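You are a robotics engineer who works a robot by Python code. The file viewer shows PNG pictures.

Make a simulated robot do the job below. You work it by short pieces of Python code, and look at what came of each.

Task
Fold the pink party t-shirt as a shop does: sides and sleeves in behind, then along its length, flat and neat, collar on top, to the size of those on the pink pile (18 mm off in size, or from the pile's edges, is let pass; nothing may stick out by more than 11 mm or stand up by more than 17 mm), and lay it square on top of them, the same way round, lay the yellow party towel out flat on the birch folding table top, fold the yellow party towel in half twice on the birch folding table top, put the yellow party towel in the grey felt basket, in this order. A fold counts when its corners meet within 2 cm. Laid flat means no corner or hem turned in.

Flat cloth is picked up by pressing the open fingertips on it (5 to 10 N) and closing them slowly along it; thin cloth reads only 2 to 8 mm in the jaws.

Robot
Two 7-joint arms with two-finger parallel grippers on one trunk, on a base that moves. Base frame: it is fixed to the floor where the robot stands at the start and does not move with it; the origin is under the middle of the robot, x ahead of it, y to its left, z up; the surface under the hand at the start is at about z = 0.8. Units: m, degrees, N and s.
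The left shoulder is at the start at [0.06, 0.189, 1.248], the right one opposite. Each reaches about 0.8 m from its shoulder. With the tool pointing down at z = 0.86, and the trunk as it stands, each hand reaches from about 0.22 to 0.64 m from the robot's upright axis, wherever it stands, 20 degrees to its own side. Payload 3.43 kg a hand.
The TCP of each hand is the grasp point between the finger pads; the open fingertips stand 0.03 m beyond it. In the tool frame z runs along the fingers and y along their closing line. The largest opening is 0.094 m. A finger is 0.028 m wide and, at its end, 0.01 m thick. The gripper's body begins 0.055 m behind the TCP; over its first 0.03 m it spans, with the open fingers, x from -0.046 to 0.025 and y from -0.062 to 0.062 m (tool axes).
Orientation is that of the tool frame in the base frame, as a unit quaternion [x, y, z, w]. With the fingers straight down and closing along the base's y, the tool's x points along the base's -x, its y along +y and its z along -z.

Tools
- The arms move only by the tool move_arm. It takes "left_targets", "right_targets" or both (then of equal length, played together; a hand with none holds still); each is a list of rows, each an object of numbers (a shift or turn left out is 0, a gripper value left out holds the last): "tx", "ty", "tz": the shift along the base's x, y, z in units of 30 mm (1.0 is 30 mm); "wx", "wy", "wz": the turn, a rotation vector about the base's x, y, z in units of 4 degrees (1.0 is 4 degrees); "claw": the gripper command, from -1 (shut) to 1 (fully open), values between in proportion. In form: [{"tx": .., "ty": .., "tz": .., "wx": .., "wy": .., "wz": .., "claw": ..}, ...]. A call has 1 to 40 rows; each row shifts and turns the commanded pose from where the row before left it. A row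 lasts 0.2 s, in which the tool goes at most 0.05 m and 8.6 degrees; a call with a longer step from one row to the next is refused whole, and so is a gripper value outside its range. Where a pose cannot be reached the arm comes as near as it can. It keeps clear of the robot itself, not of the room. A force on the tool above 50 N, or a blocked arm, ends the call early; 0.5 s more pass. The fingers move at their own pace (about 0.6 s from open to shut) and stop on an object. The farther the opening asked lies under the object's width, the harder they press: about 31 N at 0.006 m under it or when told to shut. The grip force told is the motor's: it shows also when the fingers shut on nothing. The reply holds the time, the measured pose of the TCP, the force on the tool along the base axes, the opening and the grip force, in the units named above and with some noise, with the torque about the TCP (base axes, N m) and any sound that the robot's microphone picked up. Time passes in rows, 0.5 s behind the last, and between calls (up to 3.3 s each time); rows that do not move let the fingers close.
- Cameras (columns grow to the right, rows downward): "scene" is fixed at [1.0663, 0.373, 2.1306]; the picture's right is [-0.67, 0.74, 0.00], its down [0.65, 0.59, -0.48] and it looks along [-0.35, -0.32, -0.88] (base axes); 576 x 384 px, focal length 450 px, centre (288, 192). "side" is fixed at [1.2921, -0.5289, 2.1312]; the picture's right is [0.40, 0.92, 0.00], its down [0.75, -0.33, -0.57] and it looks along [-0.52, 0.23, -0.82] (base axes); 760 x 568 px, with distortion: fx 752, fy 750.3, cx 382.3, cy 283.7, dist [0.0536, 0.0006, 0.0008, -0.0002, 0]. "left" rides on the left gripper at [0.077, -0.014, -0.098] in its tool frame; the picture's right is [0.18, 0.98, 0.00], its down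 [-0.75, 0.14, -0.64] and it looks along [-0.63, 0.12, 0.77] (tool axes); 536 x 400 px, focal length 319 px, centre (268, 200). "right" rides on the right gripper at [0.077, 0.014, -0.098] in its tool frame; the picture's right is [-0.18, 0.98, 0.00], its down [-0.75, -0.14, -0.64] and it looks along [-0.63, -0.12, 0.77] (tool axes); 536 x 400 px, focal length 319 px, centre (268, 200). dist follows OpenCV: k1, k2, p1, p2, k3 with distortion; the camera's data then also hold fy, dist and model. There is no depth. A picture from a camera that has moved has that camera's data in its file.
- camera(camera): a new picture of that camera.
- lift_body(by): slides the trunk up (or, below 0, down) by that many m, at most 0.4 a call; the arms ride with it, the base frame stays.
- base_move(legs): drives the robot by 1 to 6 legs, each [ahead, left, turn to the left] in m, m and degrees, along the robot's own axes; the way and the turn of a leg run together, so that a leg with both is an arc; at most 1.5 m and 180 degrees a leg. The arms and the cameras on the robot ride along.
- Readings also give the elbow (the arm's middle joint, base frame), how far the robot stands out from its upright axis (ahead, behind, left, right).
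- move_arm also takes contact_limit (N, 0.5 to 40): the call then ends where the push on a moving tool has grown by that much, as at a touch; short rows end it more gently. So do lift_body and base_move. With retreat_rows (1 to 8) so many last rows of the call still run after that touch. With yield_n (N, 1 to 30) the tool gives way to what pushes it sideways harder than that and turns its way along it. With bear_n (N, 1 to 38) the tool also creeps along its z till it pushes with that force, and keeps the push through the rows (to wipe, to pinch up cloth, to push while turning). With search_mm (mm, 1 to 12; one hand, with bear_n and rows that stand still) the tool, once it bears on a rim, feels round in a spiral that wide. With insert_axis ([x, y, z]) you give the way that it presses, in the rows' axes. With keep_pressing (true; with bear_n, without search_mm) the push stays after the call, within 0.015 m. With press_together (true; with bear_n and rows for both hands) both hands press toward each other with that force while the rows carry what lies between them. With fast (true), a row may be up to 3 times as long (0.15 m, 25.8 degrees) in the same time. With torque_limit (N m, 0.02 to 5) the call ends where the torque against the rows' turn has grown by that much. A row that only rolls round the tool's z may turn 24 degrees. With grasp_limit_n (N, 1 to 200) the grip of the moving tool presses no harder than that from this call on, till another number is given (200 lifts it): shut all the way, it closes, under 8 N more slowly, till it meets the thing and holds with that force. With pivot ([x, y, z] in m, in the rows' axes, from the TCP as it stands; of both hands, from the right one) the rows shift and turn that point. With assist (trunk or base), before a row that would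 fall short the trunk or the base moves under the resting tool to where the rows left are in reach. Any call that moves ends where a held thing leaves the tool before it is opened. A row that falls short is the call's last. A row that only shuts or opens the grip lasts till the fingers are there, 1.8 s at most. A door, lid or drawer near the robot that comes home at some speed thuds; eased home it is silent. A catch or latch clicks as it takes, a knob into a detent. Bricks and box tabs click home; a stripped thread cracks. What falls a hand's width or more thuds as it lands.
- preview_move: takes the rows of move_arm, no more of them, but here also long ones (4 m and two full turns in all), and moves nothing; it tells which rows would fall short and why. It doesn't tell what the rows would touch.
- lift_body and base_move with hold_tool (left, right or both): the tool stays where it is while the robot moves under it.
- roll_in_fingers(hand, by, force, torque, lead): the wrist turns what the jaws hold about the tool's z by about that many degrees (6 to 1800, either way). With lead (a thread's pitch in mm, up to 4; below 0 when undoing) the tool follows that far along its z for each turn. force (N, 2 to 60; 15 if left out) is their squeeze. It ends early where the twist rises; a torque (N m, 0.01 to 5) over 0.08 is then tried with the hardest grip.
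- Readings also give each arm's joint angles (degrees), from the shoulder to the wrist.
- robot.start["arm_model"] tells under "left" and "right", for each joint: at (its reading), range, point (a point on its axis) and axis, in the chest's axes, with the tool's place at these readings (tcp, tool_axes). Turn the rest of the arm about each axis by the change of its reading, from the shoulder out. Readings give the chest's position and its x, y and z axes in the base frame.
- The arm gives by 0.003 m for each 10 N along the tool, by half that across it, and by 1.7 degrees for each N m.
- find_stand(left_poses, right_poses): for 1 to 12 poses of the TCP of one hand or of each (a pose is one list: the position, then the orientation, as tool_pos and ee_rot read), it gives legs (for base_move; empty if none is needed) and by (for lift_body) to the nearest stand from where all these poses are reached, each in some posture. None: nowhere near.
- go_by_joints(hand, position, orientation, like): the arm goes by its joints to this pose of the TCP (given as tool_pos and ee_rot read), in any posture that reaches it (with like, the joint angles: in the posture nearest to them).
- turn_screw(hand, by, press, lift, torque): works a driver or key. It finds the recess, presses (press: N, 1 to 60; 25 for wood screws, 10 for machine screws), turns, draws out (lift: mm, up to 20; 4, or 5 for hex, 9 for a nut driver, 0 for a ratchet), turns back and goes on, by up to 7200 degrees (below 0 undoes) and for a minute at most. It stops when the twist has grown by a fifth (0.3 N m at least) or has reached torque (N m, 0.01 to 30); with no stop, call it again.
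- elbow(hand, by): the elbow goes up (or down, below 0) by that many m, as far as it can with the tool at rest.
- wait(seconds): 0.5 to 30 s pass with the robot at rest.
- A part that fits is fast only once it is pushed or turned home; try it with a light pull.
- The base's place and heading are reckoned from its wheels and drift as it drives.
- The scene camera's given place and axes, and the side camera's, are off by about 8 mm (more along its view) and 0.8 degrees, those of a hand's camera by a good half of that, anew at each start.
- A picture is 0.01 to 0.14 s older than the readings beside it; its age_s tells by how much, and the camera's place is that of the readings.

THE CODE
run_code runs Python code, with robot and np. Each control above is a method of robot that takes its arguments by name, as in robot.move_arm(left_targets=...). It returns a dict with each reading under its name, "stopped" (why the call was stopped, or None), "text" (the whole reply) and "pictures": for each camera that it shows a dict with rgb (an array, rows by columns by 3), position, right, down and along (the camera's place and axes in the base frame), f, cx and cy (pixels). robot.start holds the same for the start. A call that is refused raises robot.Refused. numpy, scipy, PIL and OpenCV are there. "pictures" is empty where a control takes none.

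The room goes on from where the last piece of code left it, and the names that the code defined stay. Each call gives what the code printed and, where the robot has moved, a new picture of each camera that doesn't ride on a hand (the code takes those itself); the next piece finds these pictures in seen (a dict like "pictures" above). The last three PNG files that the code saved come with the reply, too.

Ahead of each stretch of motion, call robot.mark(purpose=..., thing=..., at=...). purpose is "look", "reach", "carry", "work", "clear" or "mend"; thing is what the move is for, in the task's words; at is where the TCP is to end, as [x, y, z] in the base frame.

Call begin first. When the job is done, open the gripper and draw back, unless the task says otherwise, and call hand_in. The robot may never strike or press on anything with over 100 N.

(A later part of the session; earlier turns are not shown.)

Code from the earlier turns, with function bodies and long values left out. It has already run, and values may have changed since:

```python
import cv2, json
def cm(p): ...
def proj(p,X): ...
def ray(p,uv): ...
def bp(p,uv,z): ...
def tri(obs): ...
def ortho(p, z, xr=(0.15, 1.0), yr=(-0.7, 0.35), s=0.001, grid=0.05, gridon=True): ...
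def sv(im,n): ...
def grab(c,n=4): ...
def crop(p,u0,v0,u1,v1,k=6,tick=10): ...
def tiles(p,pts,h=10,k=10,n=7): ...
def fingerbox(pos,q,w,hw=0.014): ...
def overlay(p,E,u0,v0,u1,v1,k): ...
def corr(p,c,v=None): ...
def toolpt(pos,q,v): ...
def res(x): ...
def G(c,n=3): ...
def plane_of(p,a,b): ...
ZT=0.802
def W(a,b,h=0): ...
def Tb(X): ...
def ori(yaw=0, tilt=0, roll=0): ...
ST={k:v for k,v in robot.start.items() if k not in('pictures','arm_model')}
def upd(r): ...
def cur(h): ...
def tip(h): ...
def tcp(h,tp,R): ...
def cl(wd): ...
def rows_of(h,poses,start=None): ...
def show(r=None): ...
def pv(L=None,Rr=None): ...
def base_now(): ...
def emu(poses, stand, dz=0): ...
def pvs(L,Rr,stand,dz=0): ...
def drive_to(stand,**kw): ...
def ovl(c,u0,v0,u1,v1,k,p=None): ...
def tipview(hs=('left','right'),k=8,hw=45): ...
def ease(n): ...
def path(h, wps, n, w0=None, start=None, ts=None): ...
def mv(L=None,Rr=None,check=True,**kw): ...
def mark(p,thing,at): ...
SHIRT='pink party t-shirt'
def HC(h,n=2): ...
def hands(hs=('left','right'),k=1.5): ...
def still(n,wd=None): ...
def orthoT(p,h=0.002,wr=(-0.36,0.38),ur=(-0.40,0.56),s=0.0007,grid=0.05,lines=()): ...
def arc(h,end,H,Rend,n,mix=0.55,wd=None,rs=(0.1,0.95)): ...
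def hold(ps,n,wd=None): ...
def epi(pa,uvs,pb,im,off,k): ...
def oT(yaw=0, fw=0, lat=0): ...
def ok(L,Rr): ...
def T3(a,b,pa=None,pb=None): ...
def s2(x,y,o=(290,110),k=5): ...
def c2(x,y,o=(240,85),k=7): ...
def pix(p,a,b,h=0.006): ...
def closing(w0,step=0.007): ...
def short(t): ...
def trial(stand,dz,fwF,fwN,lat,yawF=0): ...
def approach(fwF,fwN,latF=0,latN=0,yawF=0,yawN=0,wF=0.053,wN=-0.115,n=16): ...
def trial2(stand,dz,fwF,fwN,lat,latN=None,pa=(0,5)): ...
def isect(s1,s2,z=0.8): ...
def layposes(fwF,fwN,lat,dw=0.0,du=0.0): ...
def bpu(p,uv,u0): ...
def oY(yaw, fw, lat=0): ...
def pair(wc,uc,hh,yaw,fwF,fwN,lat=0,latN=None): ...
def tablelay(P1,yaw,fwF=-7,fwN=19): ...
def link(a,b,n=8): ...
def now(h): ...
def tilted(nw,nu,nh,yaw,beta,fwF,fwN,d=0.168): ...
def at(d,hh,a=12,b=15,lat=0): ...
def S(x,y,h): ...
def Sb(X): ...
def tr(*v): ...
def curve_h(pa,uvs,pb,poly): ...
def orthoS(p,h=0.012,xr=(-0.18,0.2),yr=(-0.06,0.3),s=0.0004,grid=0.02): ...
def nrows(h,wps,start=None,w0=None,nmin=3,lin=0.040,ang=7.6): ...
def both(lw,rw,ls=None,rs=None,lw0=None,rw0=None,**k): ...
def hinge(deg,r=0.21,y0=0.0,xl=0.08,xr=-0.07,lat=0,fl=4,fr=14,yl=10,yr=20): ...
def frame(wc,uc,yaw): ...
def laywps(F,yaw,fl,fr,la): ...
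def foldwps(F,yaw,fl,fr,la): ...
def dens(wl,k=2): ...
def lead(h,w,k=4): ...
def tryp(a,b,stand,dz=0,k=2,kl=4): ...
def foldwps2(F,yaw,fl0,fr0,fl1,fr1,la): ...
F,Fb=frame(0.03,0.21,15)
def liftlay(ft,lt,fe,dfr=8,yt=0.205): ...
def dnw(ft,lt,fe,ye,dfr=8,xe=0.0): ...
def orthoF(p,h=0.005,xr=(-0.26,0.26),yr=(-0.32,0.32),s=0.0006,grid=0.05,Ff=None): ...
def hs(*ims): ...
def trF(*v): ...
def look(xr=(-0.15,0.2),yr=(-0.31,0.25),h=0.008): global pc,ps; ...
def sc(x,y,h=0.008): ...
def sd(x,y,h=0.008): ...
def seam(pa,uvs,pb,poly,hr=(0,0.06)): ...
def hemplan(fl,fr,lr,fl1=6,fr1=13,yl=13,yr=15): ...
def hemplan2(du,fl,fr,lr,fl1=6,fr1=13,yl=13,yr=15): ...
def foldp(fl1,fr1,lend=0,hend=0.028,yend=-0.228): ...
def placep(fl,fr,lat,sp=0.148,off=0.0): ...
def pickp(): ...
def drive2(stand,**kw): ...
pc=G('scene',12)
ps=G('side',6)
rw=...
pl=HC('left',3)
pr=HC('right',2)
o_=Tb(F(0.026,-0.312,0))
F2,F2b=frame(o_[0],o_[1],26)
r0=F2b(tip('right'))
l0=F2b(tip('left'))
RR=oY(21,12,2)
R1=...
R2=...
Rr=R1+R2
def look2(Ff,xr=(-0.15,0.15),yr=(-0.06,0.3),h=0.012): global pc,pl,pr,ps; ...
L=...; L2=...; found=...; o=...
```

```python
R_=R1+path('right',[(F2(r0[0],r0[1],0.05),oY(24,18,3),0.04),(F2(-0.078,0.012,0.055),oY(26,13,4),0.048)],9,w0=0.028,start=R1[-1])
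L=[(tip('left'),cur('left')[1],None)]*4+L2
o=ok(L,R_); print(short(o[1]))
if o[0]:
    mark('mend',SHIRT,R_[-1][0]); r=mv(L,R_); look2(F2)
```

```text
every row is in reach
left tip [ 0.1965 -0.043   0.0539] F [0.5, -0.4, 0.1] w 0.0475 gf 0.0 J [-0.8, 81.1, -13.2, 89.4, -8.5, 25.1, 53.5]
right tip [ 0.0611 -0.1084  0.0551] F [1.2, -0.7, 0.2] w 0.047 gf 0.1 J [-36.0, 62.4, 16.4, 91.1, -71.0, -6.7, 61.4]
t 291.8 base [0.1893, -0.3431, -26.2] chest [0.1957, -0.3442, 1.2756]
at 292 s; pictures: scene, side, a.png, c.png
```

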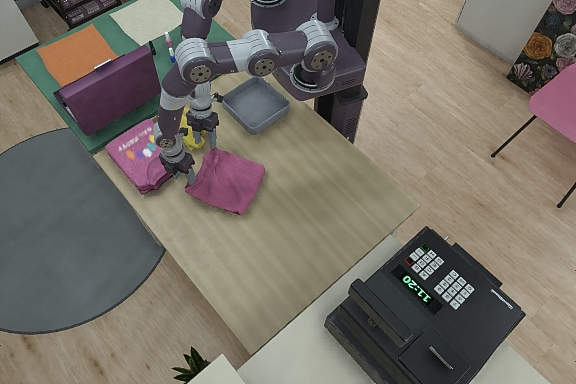

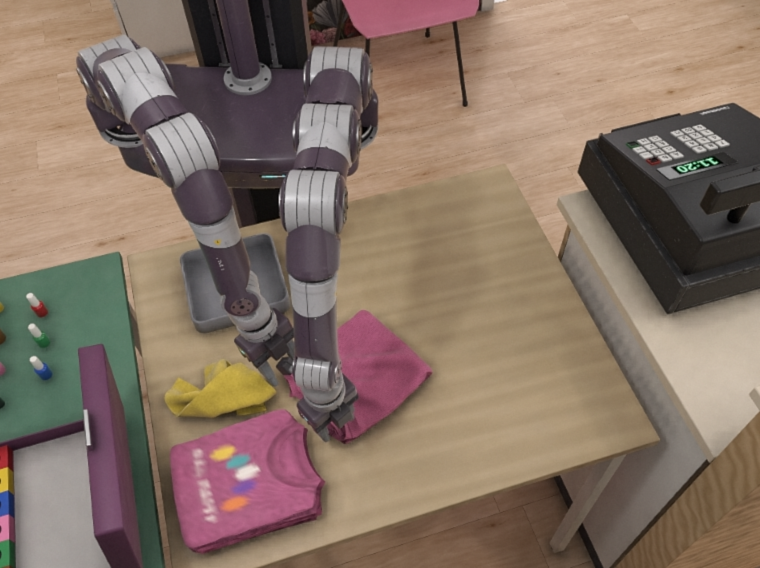

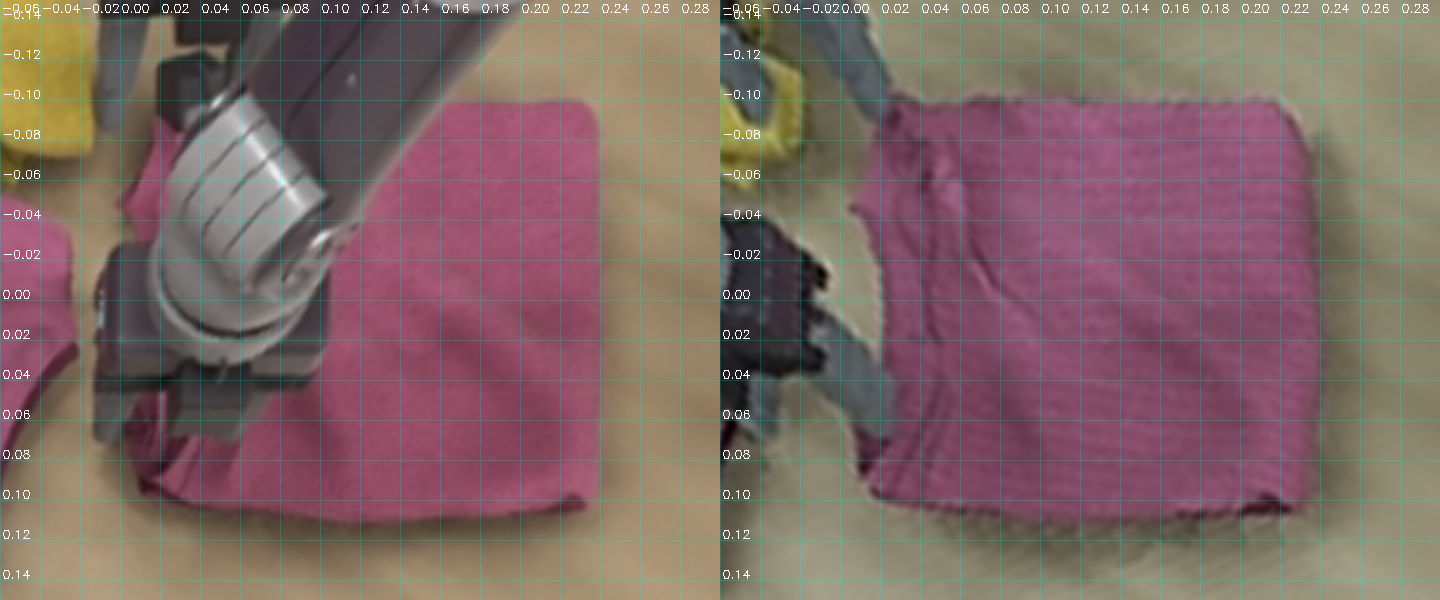

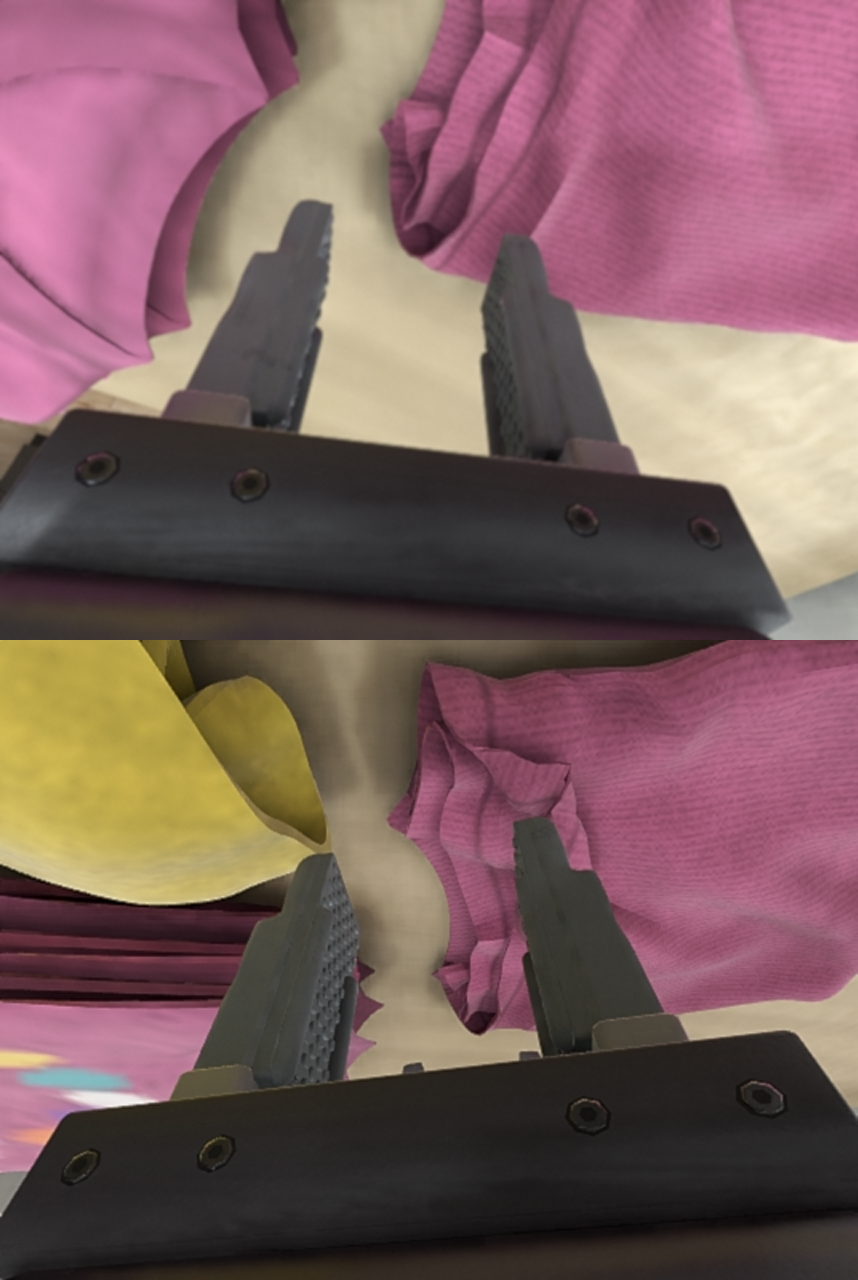

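```python
for h in (0.02,0.03,0.04): print('towel tip',np.round(F2b(bp(pr,(204,131),ZT+h)[0]),3))
for uv,h in [((268,14),0.012),((243,113),0.0),((254,95),0.002),((258,75),0.003),((272,52),0.012),((279,100),0.012),((355,78),0.015)]: print('R',uv,np.round(F2b(bp(pr,uv,ZT+h)[0]),3))
for uv,h in [((238,80),0.004),((243,105),0.005),((246,140),0.005),((262,160),0.012),((290,150),0.016),((305,100),0.016)]: print('L',uv,np.round(F2b(bp(pl,uv,ZT+h)[0]),3))
for fl,fr in [(-6,6),(-3,8),(0,11)]:
    L,Rr=both([(F2(0.08,0.02,0.03),oY(26,fl,10),0.042),(F2(0.08,0.018,0.014),oY(26,fl,10),0.042)],[(F2(-0.072,0.023,0.03),oY(26,fr,10),0.04),(F2(-0.072,0.021,0.009),oY(26,fr,10),0.04)],lin=0.02)
    o=ok(L,Rr); print(fl,fr,len(L),short(o[1])[:300])
    if o[0]: break
if o[0]:
    mark('reach',SHIRT,L[-1][0]); r=mv(L,Rr)
    pl=HC('left',3); pr=HC('right',2); sv(np.vstack([crop(pl,130,40,400,220,4),crop(pr,130,40,400,220,4)]),'c.png')
```

```text
towel tip [-0.068 -0.022  0.02 ]
towel tip [-0.076 -0.02   0.03 ]
towel tip [-0.084 -0.017  0.04 ]
R (268, 14) [-0.116  0.023  0.012]
R (243, 113) [-0.059 -0.001  0.   ]
R (254, 95) [-0.071  0.008  0.002]
R (258, 75) [-0.083  0.013  0.003]
R (272, 52) [-0.099  0.022  0.012]
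R (279, 100) [-0.071  0.021  0.012]
R (355, 78) [-0.077  0.062  0.015]
L (238, 80) [ 0.054 -0.002  0.004]
L (243, 105) [0.067 0.003 0.005]
L (246, 140) [0.09  0.007 0.005]
L (262, 160) [0.099 0.018 0.012]
L (290, 150) [0.087 0.034 0.016]
L (305, 100) [0.055 0.035 0.016]
-6 6 4 every row is in reach
left tip [ 0.2005 -0.0333  0.014 ] F [0.6, -0.4, -0.3] w 0.0435 gf 0.0 J [0.9, 93.9, -15.0, 69.9, -4.2, 42.4, 48.9]
right tip [ 0.0611 -0.0973  0.0085] F [1.3, -0.4, 0.1] w 0.0392 gf 0.2 J [-34.9, 85.9, -11.3, 91.3, -131.4, -14.7, 121.5]
t 293.5 base [0.1893, -0.3431, -26.2] chest [0.196, -0.3441, 1.2756]
at 294 s; pictures: scene, side, c.png
```

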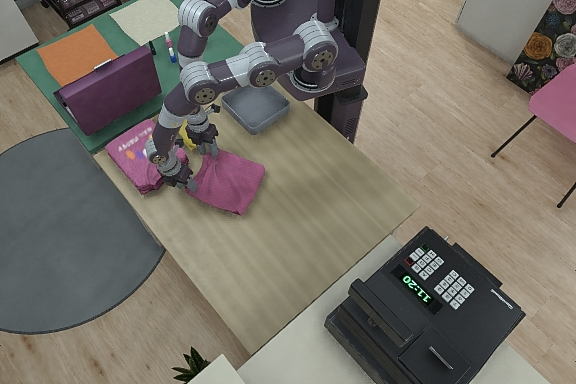

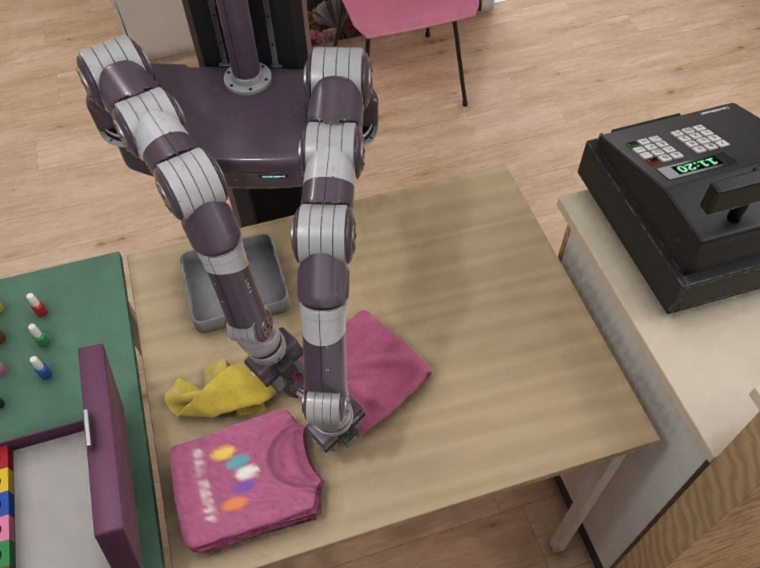

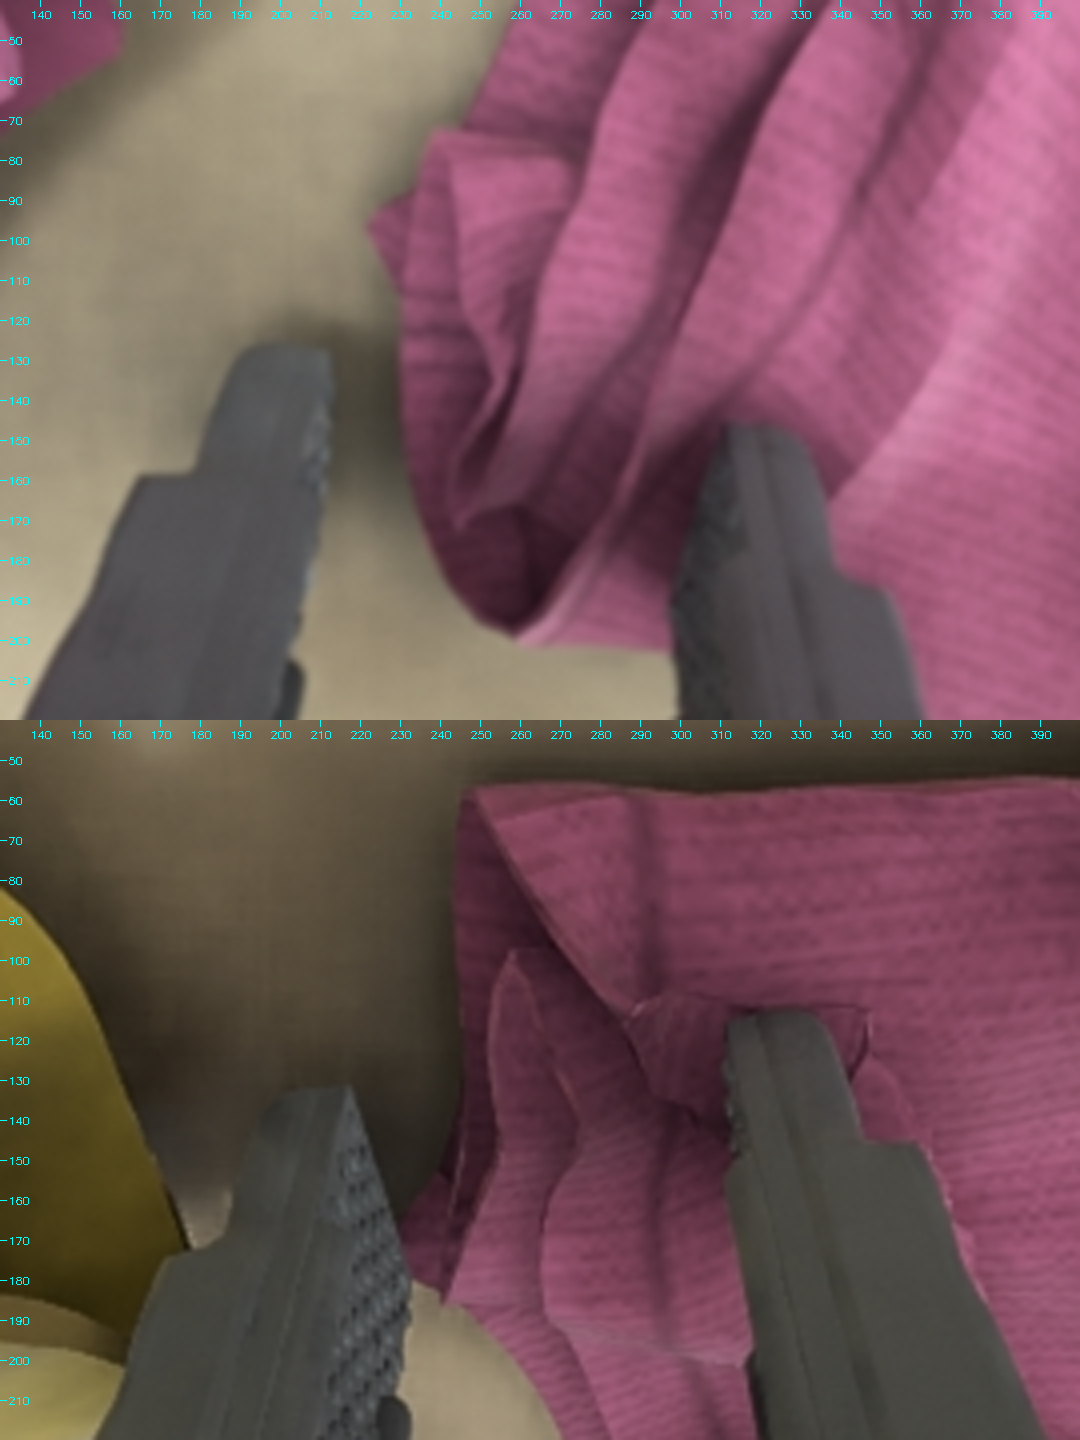

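```python
def liftp(fl,fr,y0=0.035):
    P=[(0.04,0.05,0.1),(0.065,0.14,0.4),(0.07,0.24,0.75),(0.05,0.315,1)]
    return [(F2(0.08,y,h+0.003),oY(26-8*s,-6+(fl+6)*s,10-18*s),0.0) for y,h,s in P],[(F2(-0.072,y,h-0.002),oY(26-8*s,6+(fr-6)*s,10-18*s),0.0) for y,h,s in P]
a0=[(F2(0.08,0.032,0.008),oY(26,-6,10),None)]; b0=[(F2(-0.072,0.038,0.002),oY(26,6,10),None)]
for fl,fr in [(10,18),(14,22)]:
    a,b=liftp(fl,fr); c,d=placep(20,25,-20,sp=0.152)
    print(fl,short(pv(dens(a0+a+c),dens(b0+b+d))['text'])[:400])
```

```text
10 left hand would fall short: row 11, 12, 13, 14 (row 11: the arm would meet the other arm; short by 0.03 m and 2.0 degrees; another posture of the arm reaches the last pose) | right hand would fall short: row 6, 7, 8, 9, 10, 11, 12, 13, 14, 15, 16, 17, 18, 19, 20, 21, 22, 23 (row 6: joint 5 at its end (1 is at the shoulder); short by 0.039 m and 3.0 degrees; another posture of the arm reaches the l
14 left hand would fall short: row 11, 12, 13, 14 (row 11: the arm would meet the other arm; short by 0.03 m and 2.0 degrees; another posture of the arm reaches the last pose) | right hand would fall short: row 6, 7, 8, 9, 10, 11, 12, 13, 14, 15, 16, 17 (row 6: the arm can't take that pose from this posture; short by 0.024 m and 3.0 degrees; another posture of the arm reaches the last pose)
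at 294 s; pictures: scene, side
```

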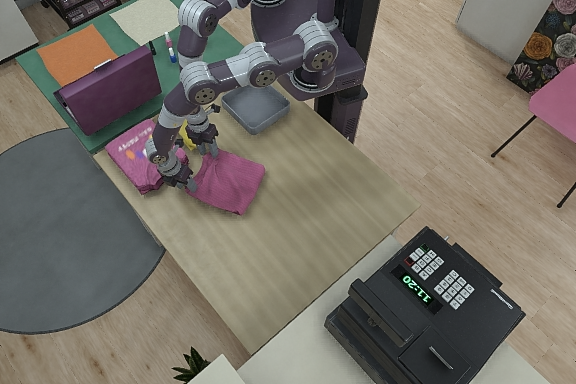

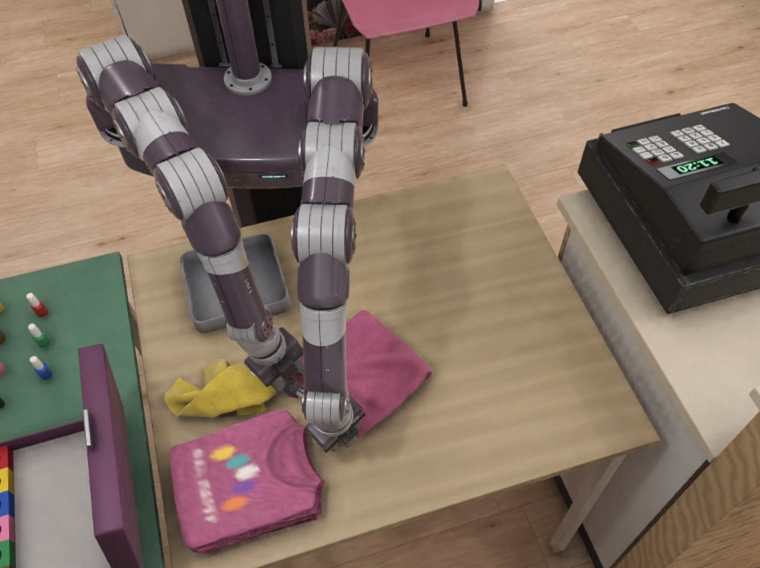

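```python
def liftp2(v1,v2,fl=10,fr=18,le=-8):
    P=[(0.04,0.045),(0.06,0.12),(0.07,0.24),(0.05,0.315)]
    RO=[oY(26,*v1),oY(24,*v2),oY(21,fr,le*0.7),oY(18,fr,le)]
    LO=[oY(26,-3,9),oY(24,2,4),oY(21,fl*0.7,le*0.5),oY(18,fl,le)]
    return [(F2(0.08,y,h+0.003),R,0.0) for (y,h),R in zip(P,LO)],[(F2(-0.072,y,h-0.002),R,0.0) for (y,h),R in zip(P,RO)]
for v1,v2 in [((16,10),(20,2)),((20,12),(24,4)),((14,4),(18,-4)),((24,14),(26,6))]:
    a,b=liftp2(v1,v2); c,d=placep(20,25,-20,sp=0.152)
    print(v1,v2,short(pv(dens(a0+a+c),dens(b0+b+d))['text'])[:330])
```

```text
(16, 10) (20, 2) every row is in reach
(20, 12) (24, 4) every row is in reach
(14, 4) (18, -4) every row is in reach
(24, 14) (26, 6) every row is in reach
at 294 s; pictures: scene, side
```

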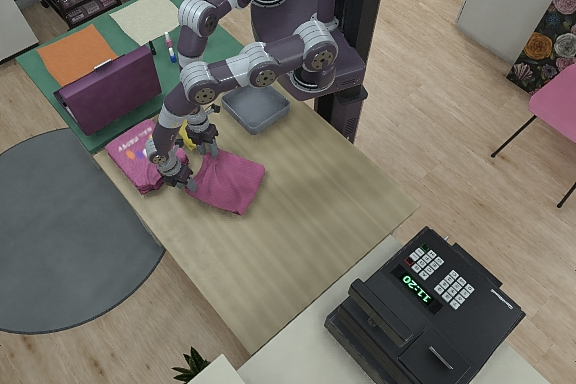

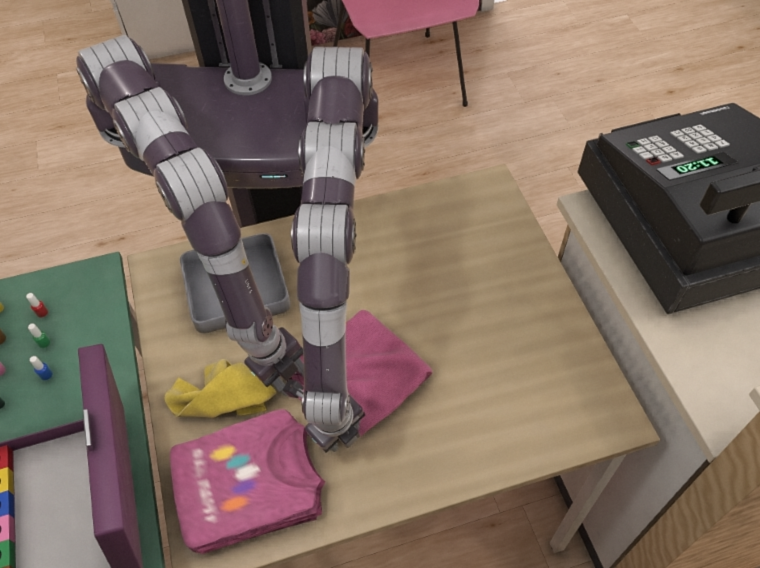

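```python
RL=cur('left')[1]
L=[(F2(0.08,0.016,0.021),RL,None),(F2(0.08,0.0115,0.021),RL,0.04),(F2(0.08,0.0125,0.012),RL,0.04)]
mark('reach',SHIRT,L[-1][0]); r=mv(L,None)
ey=F2(0,1,0)-F2(0,0,0)
ws=[None]*4+[0.040,0.034,0.028,0.022,0.016,0.012,0.0,0.0]
sh=[0]*4+[0.003,0.003,0.003,0.003,0.002,0.003,0,0]
rows=[dict(tx=float(ey[0]*s/0.03),ty=float(ey[1]*s/0.03),**({} if w_ is None else {'claw':cl(min(w_,0.039))})) for w_,s in zip(ws,sh)]
r=upd(robot.move_arm(left_targets=rows,right_targets=rows,bear_n=7)); show(r); print(r['stopped'])
pl=HC('left',3); pr=HC('right',2); sv(np.vstack([crop(pl,130,40,400,220,4),crop(pr,130,40,400,220,4)]),'c.png')
print(F2b(tip('left')),F2b(tip('right')))
```

```text
left tip [ 0.2028 -0.0384  0.0126] F [0.7, 0.0, -0.1] w 0.0405 gf 0.1 J [0.4, 94.9, -15.0, 67.7, -4.0, 43.7, 49.0]
right tip [ 0.0612 -0.0972  0.0086] F [1.3, -0.7, 0.2] w 0.0392 gf 0.5 J [-34.9, 85.9, -11.3, 91.3, -131.3, -14.7, 121.4]
t 294.6 base [0.1893, -0.3431, -26.2] chest [0.1961, -0.3441, 1.2757]
left tip [ 0.1941 -0.0237  0.0084] F [0.1, -2.2, 6.8] w 0.0039 gf 30.6 J [1.8, 93.3, -13.6, 71.2, -4.9, 40.3, 48.4]
right tip [ 0.0538 -0.0817  0.0033] F [0.8, -2.2, 6.9] w 0.0045 gf 30.5 J [-37.4, 86.5, -10.7, 90.7, -128.9, -13.5, 121.7]
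t 297.7 base [0.1893, -0.3431, -26.2] chest [0.1942, -0.3445, 1.2758]
None
[0.07906467 0.02928807 0.0084192 ] [-0.07243015  0.03864203  0.00331504]
at 298 s; pictures: scene, side, c.png
```

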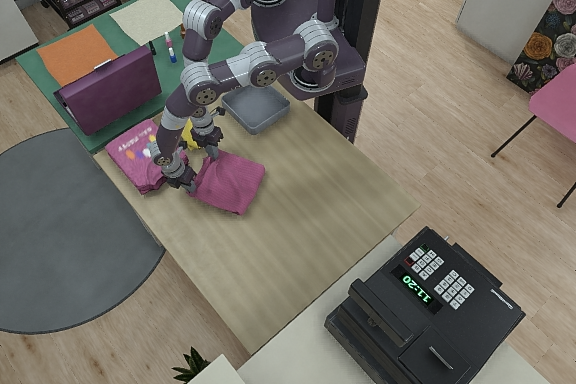

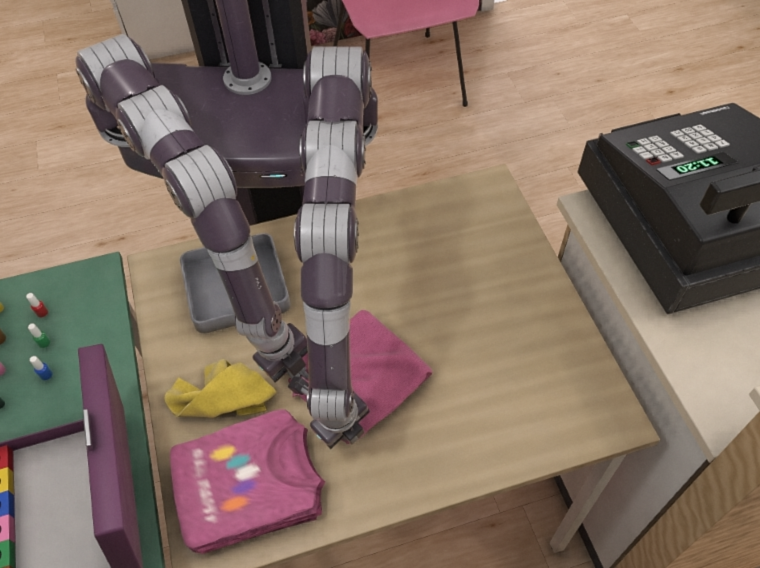

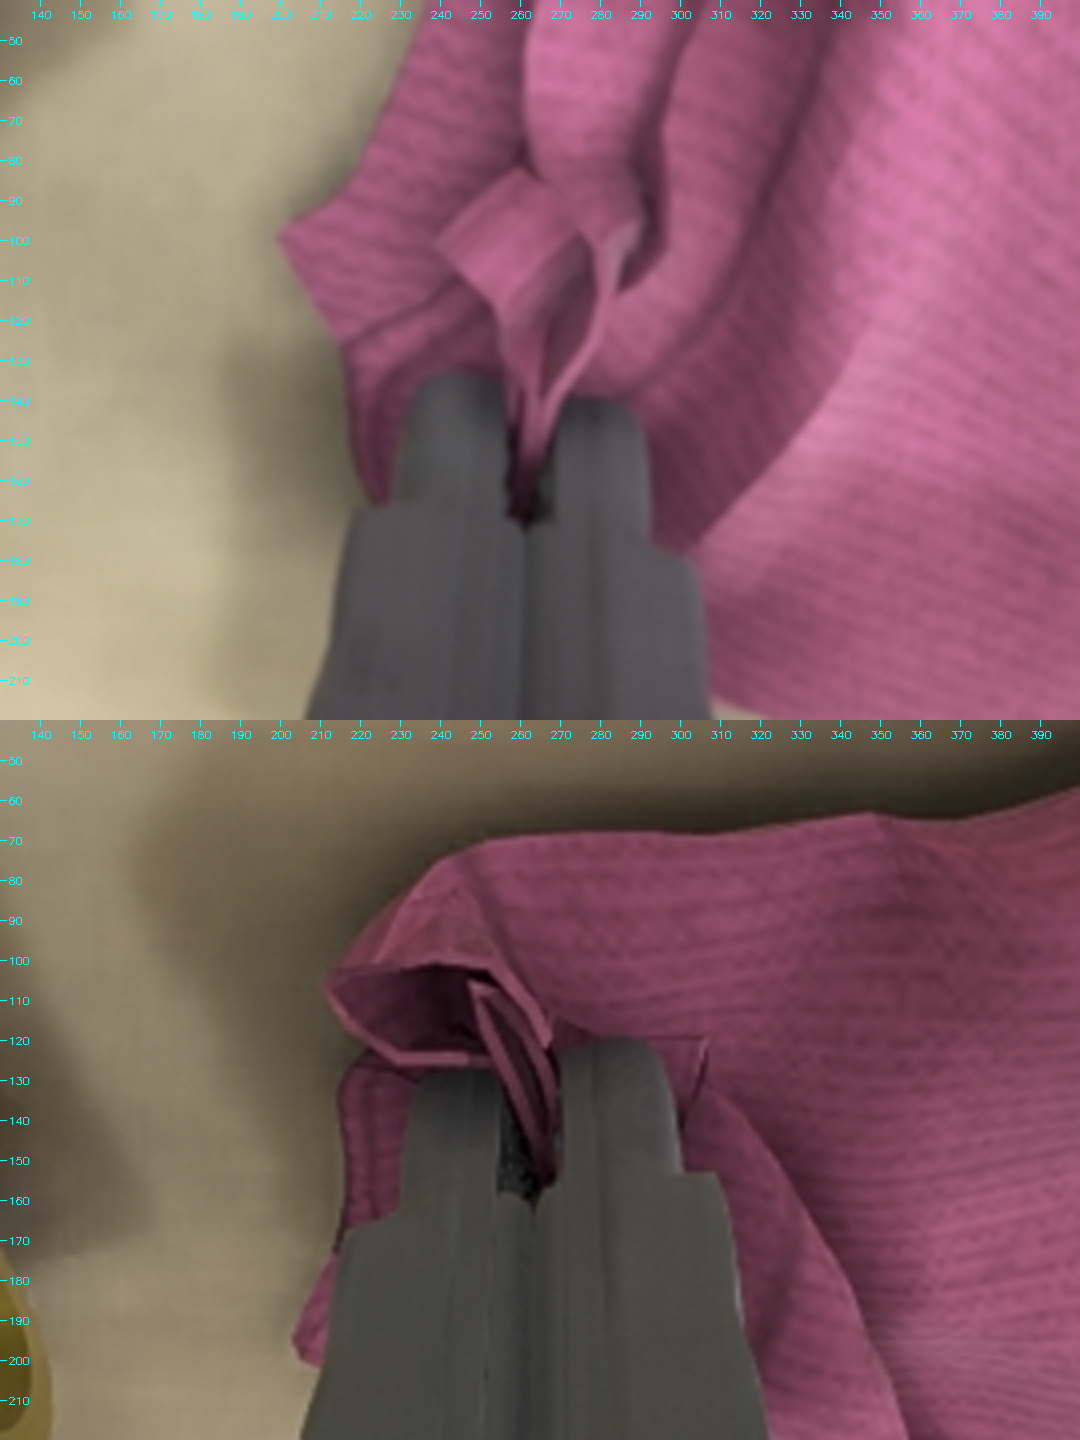

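```python
RL=oY(26,-4,12); RR=oY(26,6,12)
L=[(F2(0.079,0.028,0.012),cur('left')[1],0.012),(F2(0.079,0.023,0.016),oY(26,-5,11),0.022),(F2(0.08,0.021,0.024),RL,0.032),(F2(0.08,0.022,0.026),RL,0.032),(F2(0.08,0.0255,0.022),RL,0.027),(F2(0.08,0.0255,0.016),RL,0.027)]
Rr=[(F2(-0.072,0.037,0.007),cur('right')[1],0.012),(F2(-0.072,0.032,0.011),oY(26,6,11),0.022),(F2(-0.072,0.027,0.019),RR,0.032),(F2(-0.072,0.028,0.021),RR,0.032),(F2(-0.072,0.0315,0.017),RR,0.027),(F2(-0.072,0.0315,0.011),RR,0.027)]
o=ok(L,Rr); print(short(o[1]))
if o[0]:
    mark('mend',SHIRT,L[-1][0]); r=mv(L,Rr)
    pl=HC('left',3); pr=HC('right',2); sv(np.vstack([crop(pl,150,50,380,210,4),crop(pr,150,50,380,210,4)]),'c.png')
    sv(hs(orthoF(pl,0.003,xr=(0.03,0.12),yr=(-0.02,0.08),s=0.0002,grid=0.01,Ff=F2),orthoF(pr,0.0,xr=(-0.12,-0.03),yr=(-0.02,0.08),s=0.0002,grid=0.01,Ff=F2)),'a.png')
```

```text
every row is in reach
left tip [ 0.1961 -0.0251  0.0124] F [0.5, -0.3, 0.3] w 0.0267 gf 0.0 J [0.5, 92.5, -13.3, 71.5, -8.0, 40.8, 52.4]
right tip [ 0.0576 -0.0868  0.0091] F [1.6, -0.5, -0.1] w 0.0265 gf 0.0 J [-35.3, 86.1, -10.8, 89.7, -131.5, -17.4, 121.8]
t 299.4 base [0.1893, -0.3431, -26.2] chest [0.1957, -0.3444, 1.2755]
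at 299 s; pictures: scene, side, c.png, a.png
```

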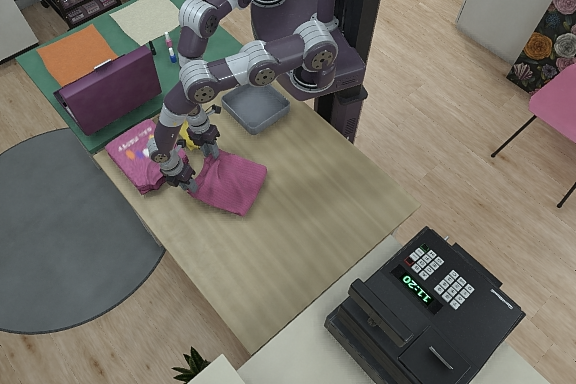

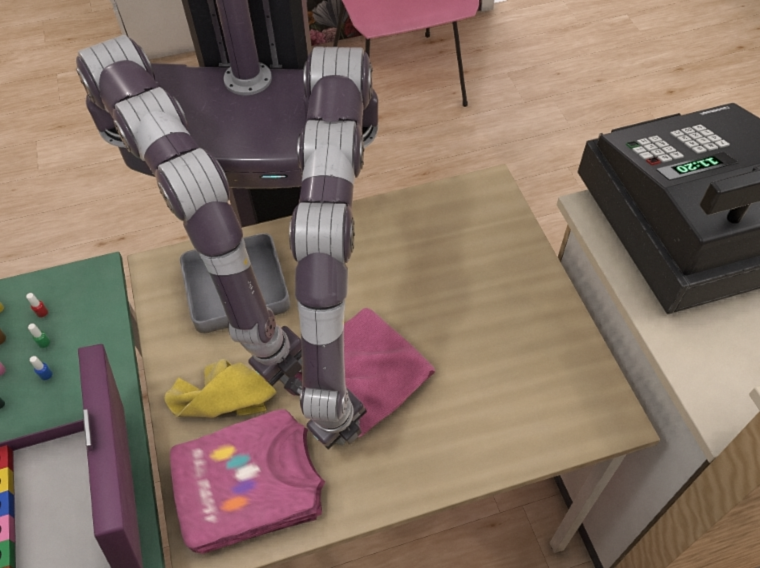

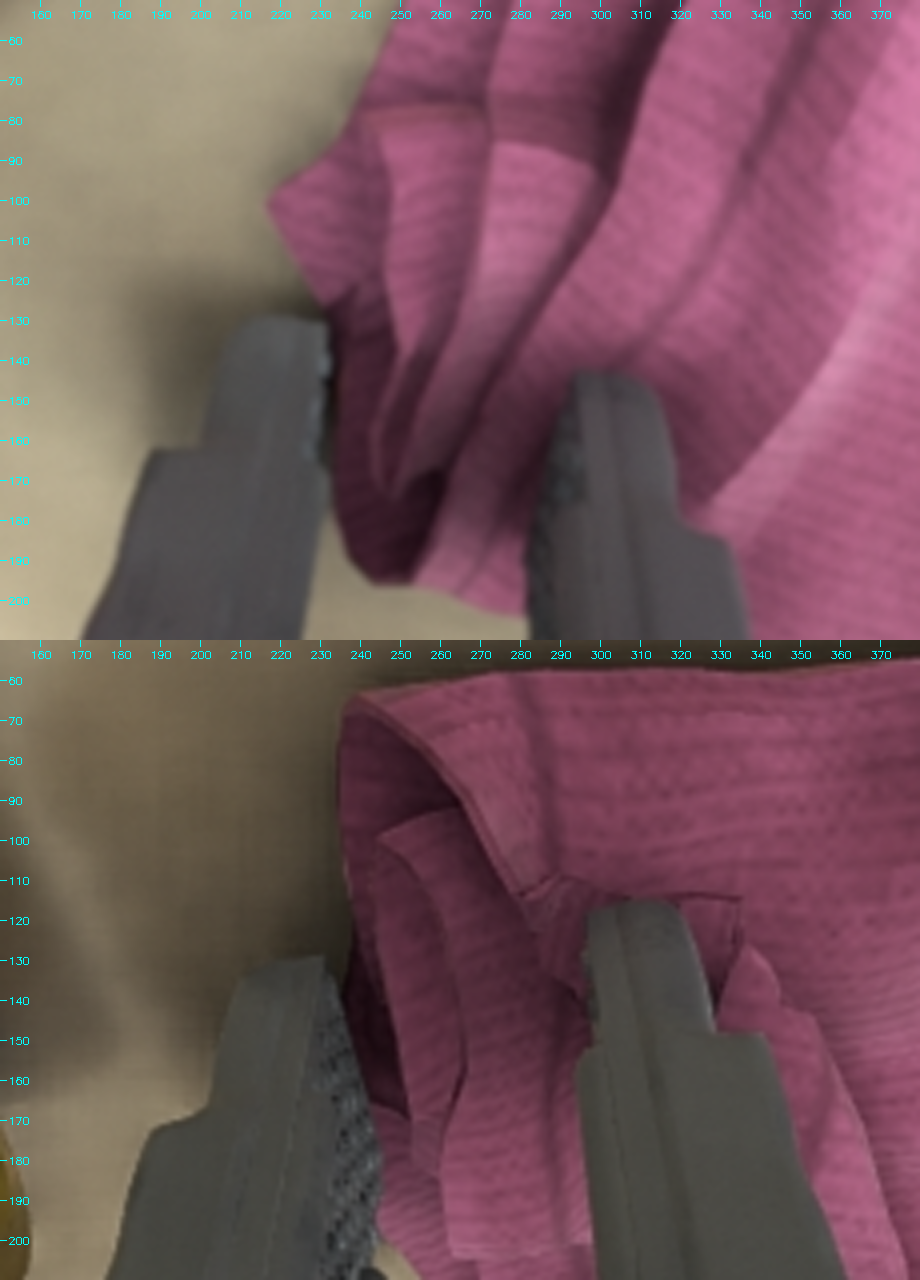

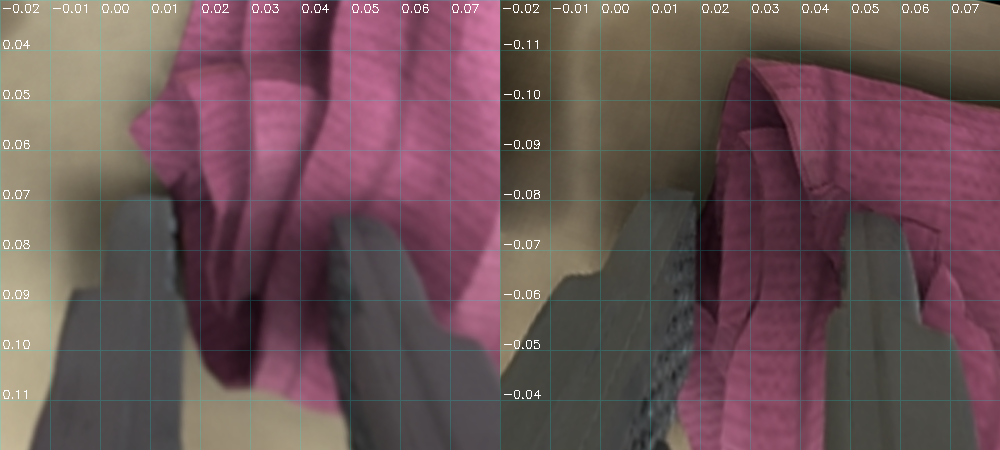

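```python
l0=F2b(tip('left')); r0=F2b(tip('right')); print(l0,r0)
L=[(F2(0.08,l0[1],0.023),RL,None),(F2(0.08,l0[1]+0.004,0.025),RL,0.024),(F2(0.08,l0[1]+0.009,0.024),RL,0.024),(F2(0.08,l0[1]+0.009,0.017),RL,0.024),(F2(0.08,l0[1]+0.009,0.012),RL,0.024)]
Rr=[(F2(-0.072,r0[1],0.019),RR,None),(F2(-0.072,r0[1]+0.004,0.021),RR,0.0235),(F2(-0.072,r0[1]+0.009,0.02),RR,0.0235),(F2(-0.072,r0[1]+0.009,0.013),RR,0.0235),(F2(-0.072,r0[1]+0.009,0.008),RR,0.0235)]
mark('mend',SHIRT,L[-1][0]); r=mv(L,Rr)
r=upd(robot.move_arm(left_targets=still(4),right_targets=still(4),bear_n=9)); show(r)
pl=HC('left',3); pr=HC('right',2); sv(np.vstack([crop(pl,150,50,380,210,4),crop(pr,150,50,380,210,4)]),'c.png')
print(F2b(tip('left')),F2b(tip('right')))
```

```text
[0.08022409 0.0270842  0.01241063] [-0.07125703  0.03235304  0.00911686]
left tip [ 0.1924 -0.0175  0.0129] F [0.6, -0.4, 0.4] w 0.023 gf 0.5 J [0.9, 91.1, -12.4, 73.7, -9.2, 39.0, 52.7]
right tip [ 0.0526 -0.0794  0.0074] F [1.1, -0.6, 0.5] w 0.0235 gf 0.2 J [-36.5, 85.6, -9.9, 90.6, -126.3, -15.8, 118.2]
t 300.8 base [0.1893, -0.3431, -26.2] chest [0.1957, -0.3442, 1.2755]
left tip [ 0.1911 -0.0167  0.0079] F [1.0, -0.3, 7.8] w 0.0228 gf 0.1 J [1.0, 92.1, -12.3, 72.7, -9.2, 38.8, 52.6]
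right tip [ 0.0526 -0.0782  0.0038] F [1.3, -1.7, 7.6] w 0.0235 gf 0.1 J [-36.7, 86.4, -9.9, 89.6, -126.9, -15.9, 118.9]
t 301.9 base [0.1893, -0.3431, -26.2] chest [0.1942, -0.344, 1.276]
[0.07947807 0.03686475 0.00790877] [-0.07198187  0.0423024   0.00381259]
at 302 s; pictures: scene, side, c.png
```

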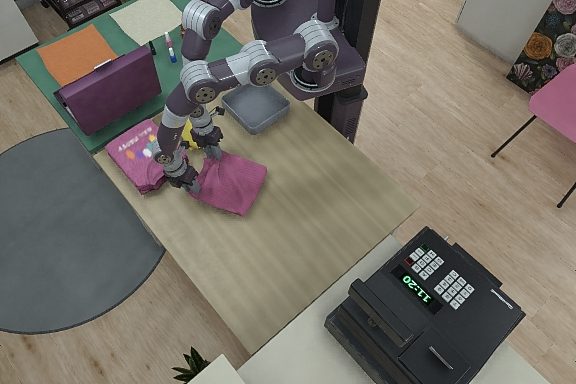

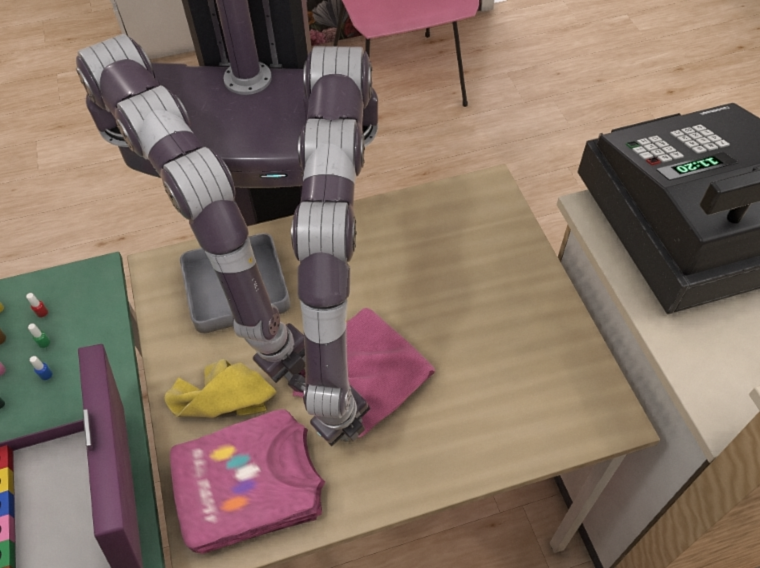

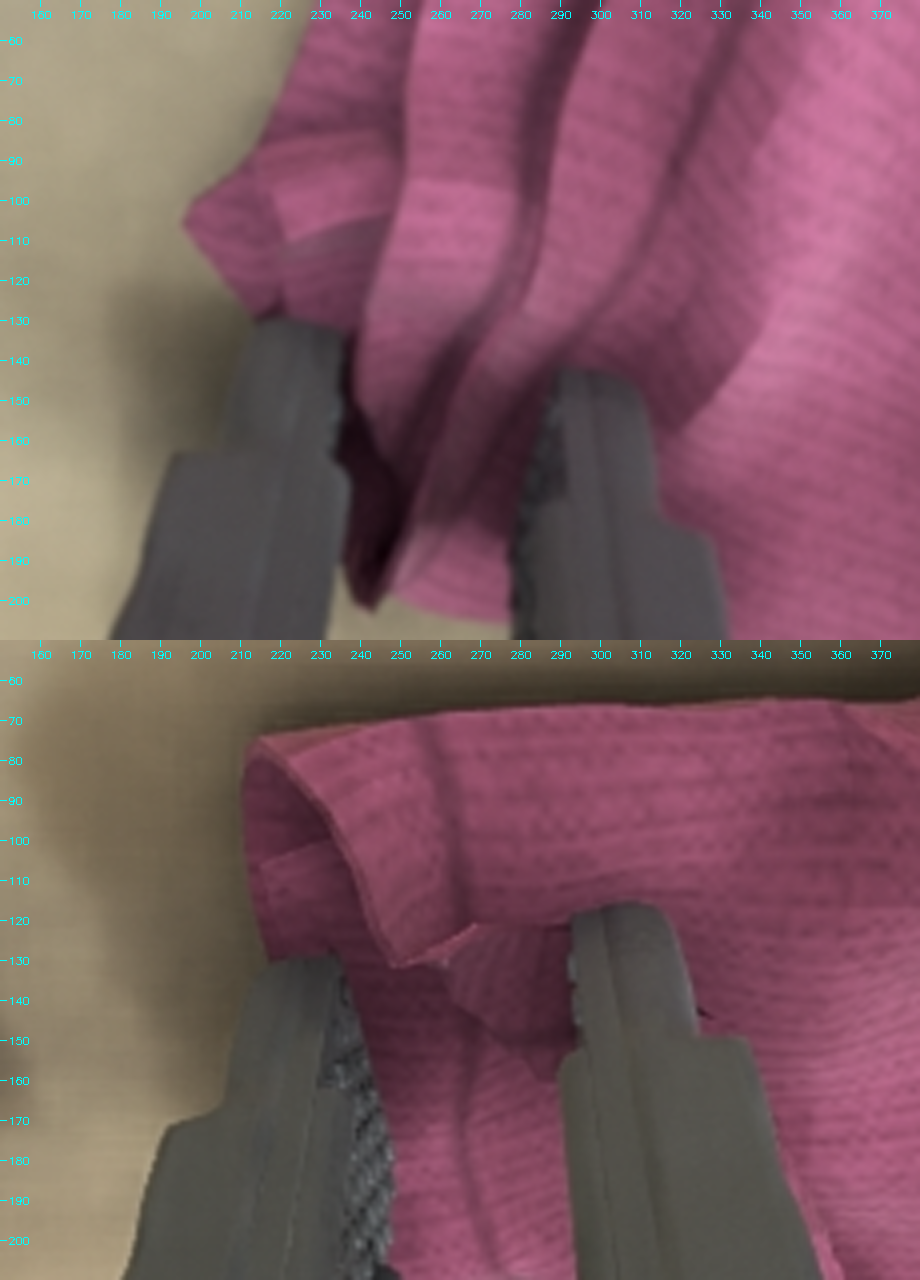

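```python
import inspect
print(ST.keys() if hasattr(ST,'keys') else ST)
print(F2b(tip('left')), F2b(tip('right')))
```

```text
dict_keys(['stopped', 'text', 'time_s', 'left_tool_pos', 'left_ee_rot', 'left_force', 'left_ft_torque', 'left_grip_width', 'left_gripper_force', 'left_joint angles', 'left_elbow', 'right_tool_pos', 'right_ee_rot', 'right_force', 'right_ft_torque', 'right_grip_width', 'right_gripper_force', 'right_joint angles', 'right_elbow', 'trunk travel left (down, up)', 'robot x, y, heading', 'stands out', 'chest position', 'chest axes', "left joints allow a turn about the tool's z of", "right joints allow a turn about the tool's z of", 'left_mean force', 'right_mean force'])
[0.07947807 0.03686475 0.00790877] [-0.07198187  0.0423024   0.00381259]
at 302 s; pictures: none, as the robot has not moved
```

```python
look2(F2)
print(ST['text'])
```

```text
time_s: 301.9
left_tool_pos: [0.7358, -0.3727, 0.8392]
left_ee_rot: [-0.166, 0.98, 0.097, -0.049]
left_force: [1.0, -0.3, 7.8]
left_mean force: [1.26, -0.82, 4.32]
left_ft_torque: [-0.01, 0.08, 0.0]
left_grip_width: 0.0228
left_gripper_force: 0.1
left_joint angles: [1.0, 92.1, -12.3, 72.7, -9.2, 38.8, 52.6]
left_elbow: [0.6203, -0.341, 1.2641]
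right_tool_pos: [0.5829, -0.4198, 0.835]
right_ee_rot: [-0.168, 0.979, 0.111, 0.035]
right_force: [1.3, -1.7, 7.6]
right_mean force: [1.1, -1.03, 4.27]
right_ft_torque: [0.01, 0.21, 0.05]
right_grip_width: 0.0235
right_gripper_force: 0.1
right_joint angles: [-36.7, 86.4, -9.9, 89.6, -126.9, -15.9, 118.9]
right_elbow: [0.478, -0.4839, 1.289]
left joints allow a turn about the tool's z of: [220.0, -120.0]
right joints allow a turn about the tool's z of: [50.0, -310.0]
trunk travel left (down, up): [-0.848, 0.142]
robot x, y, heading: [0.1893, -0.3431, -26.2]
stands out: [0.58, 0.26, 0.26, 0.28]
chest position: [0.1942, -0.344, 1.276]
chest axes: [[0.8939, -0.4482, -0.0013], [0.4482, 0.8939, -0.0005], [0.0014, -0.0001, 1.0]]
at 302 s; pictures: a.png, c.png
```

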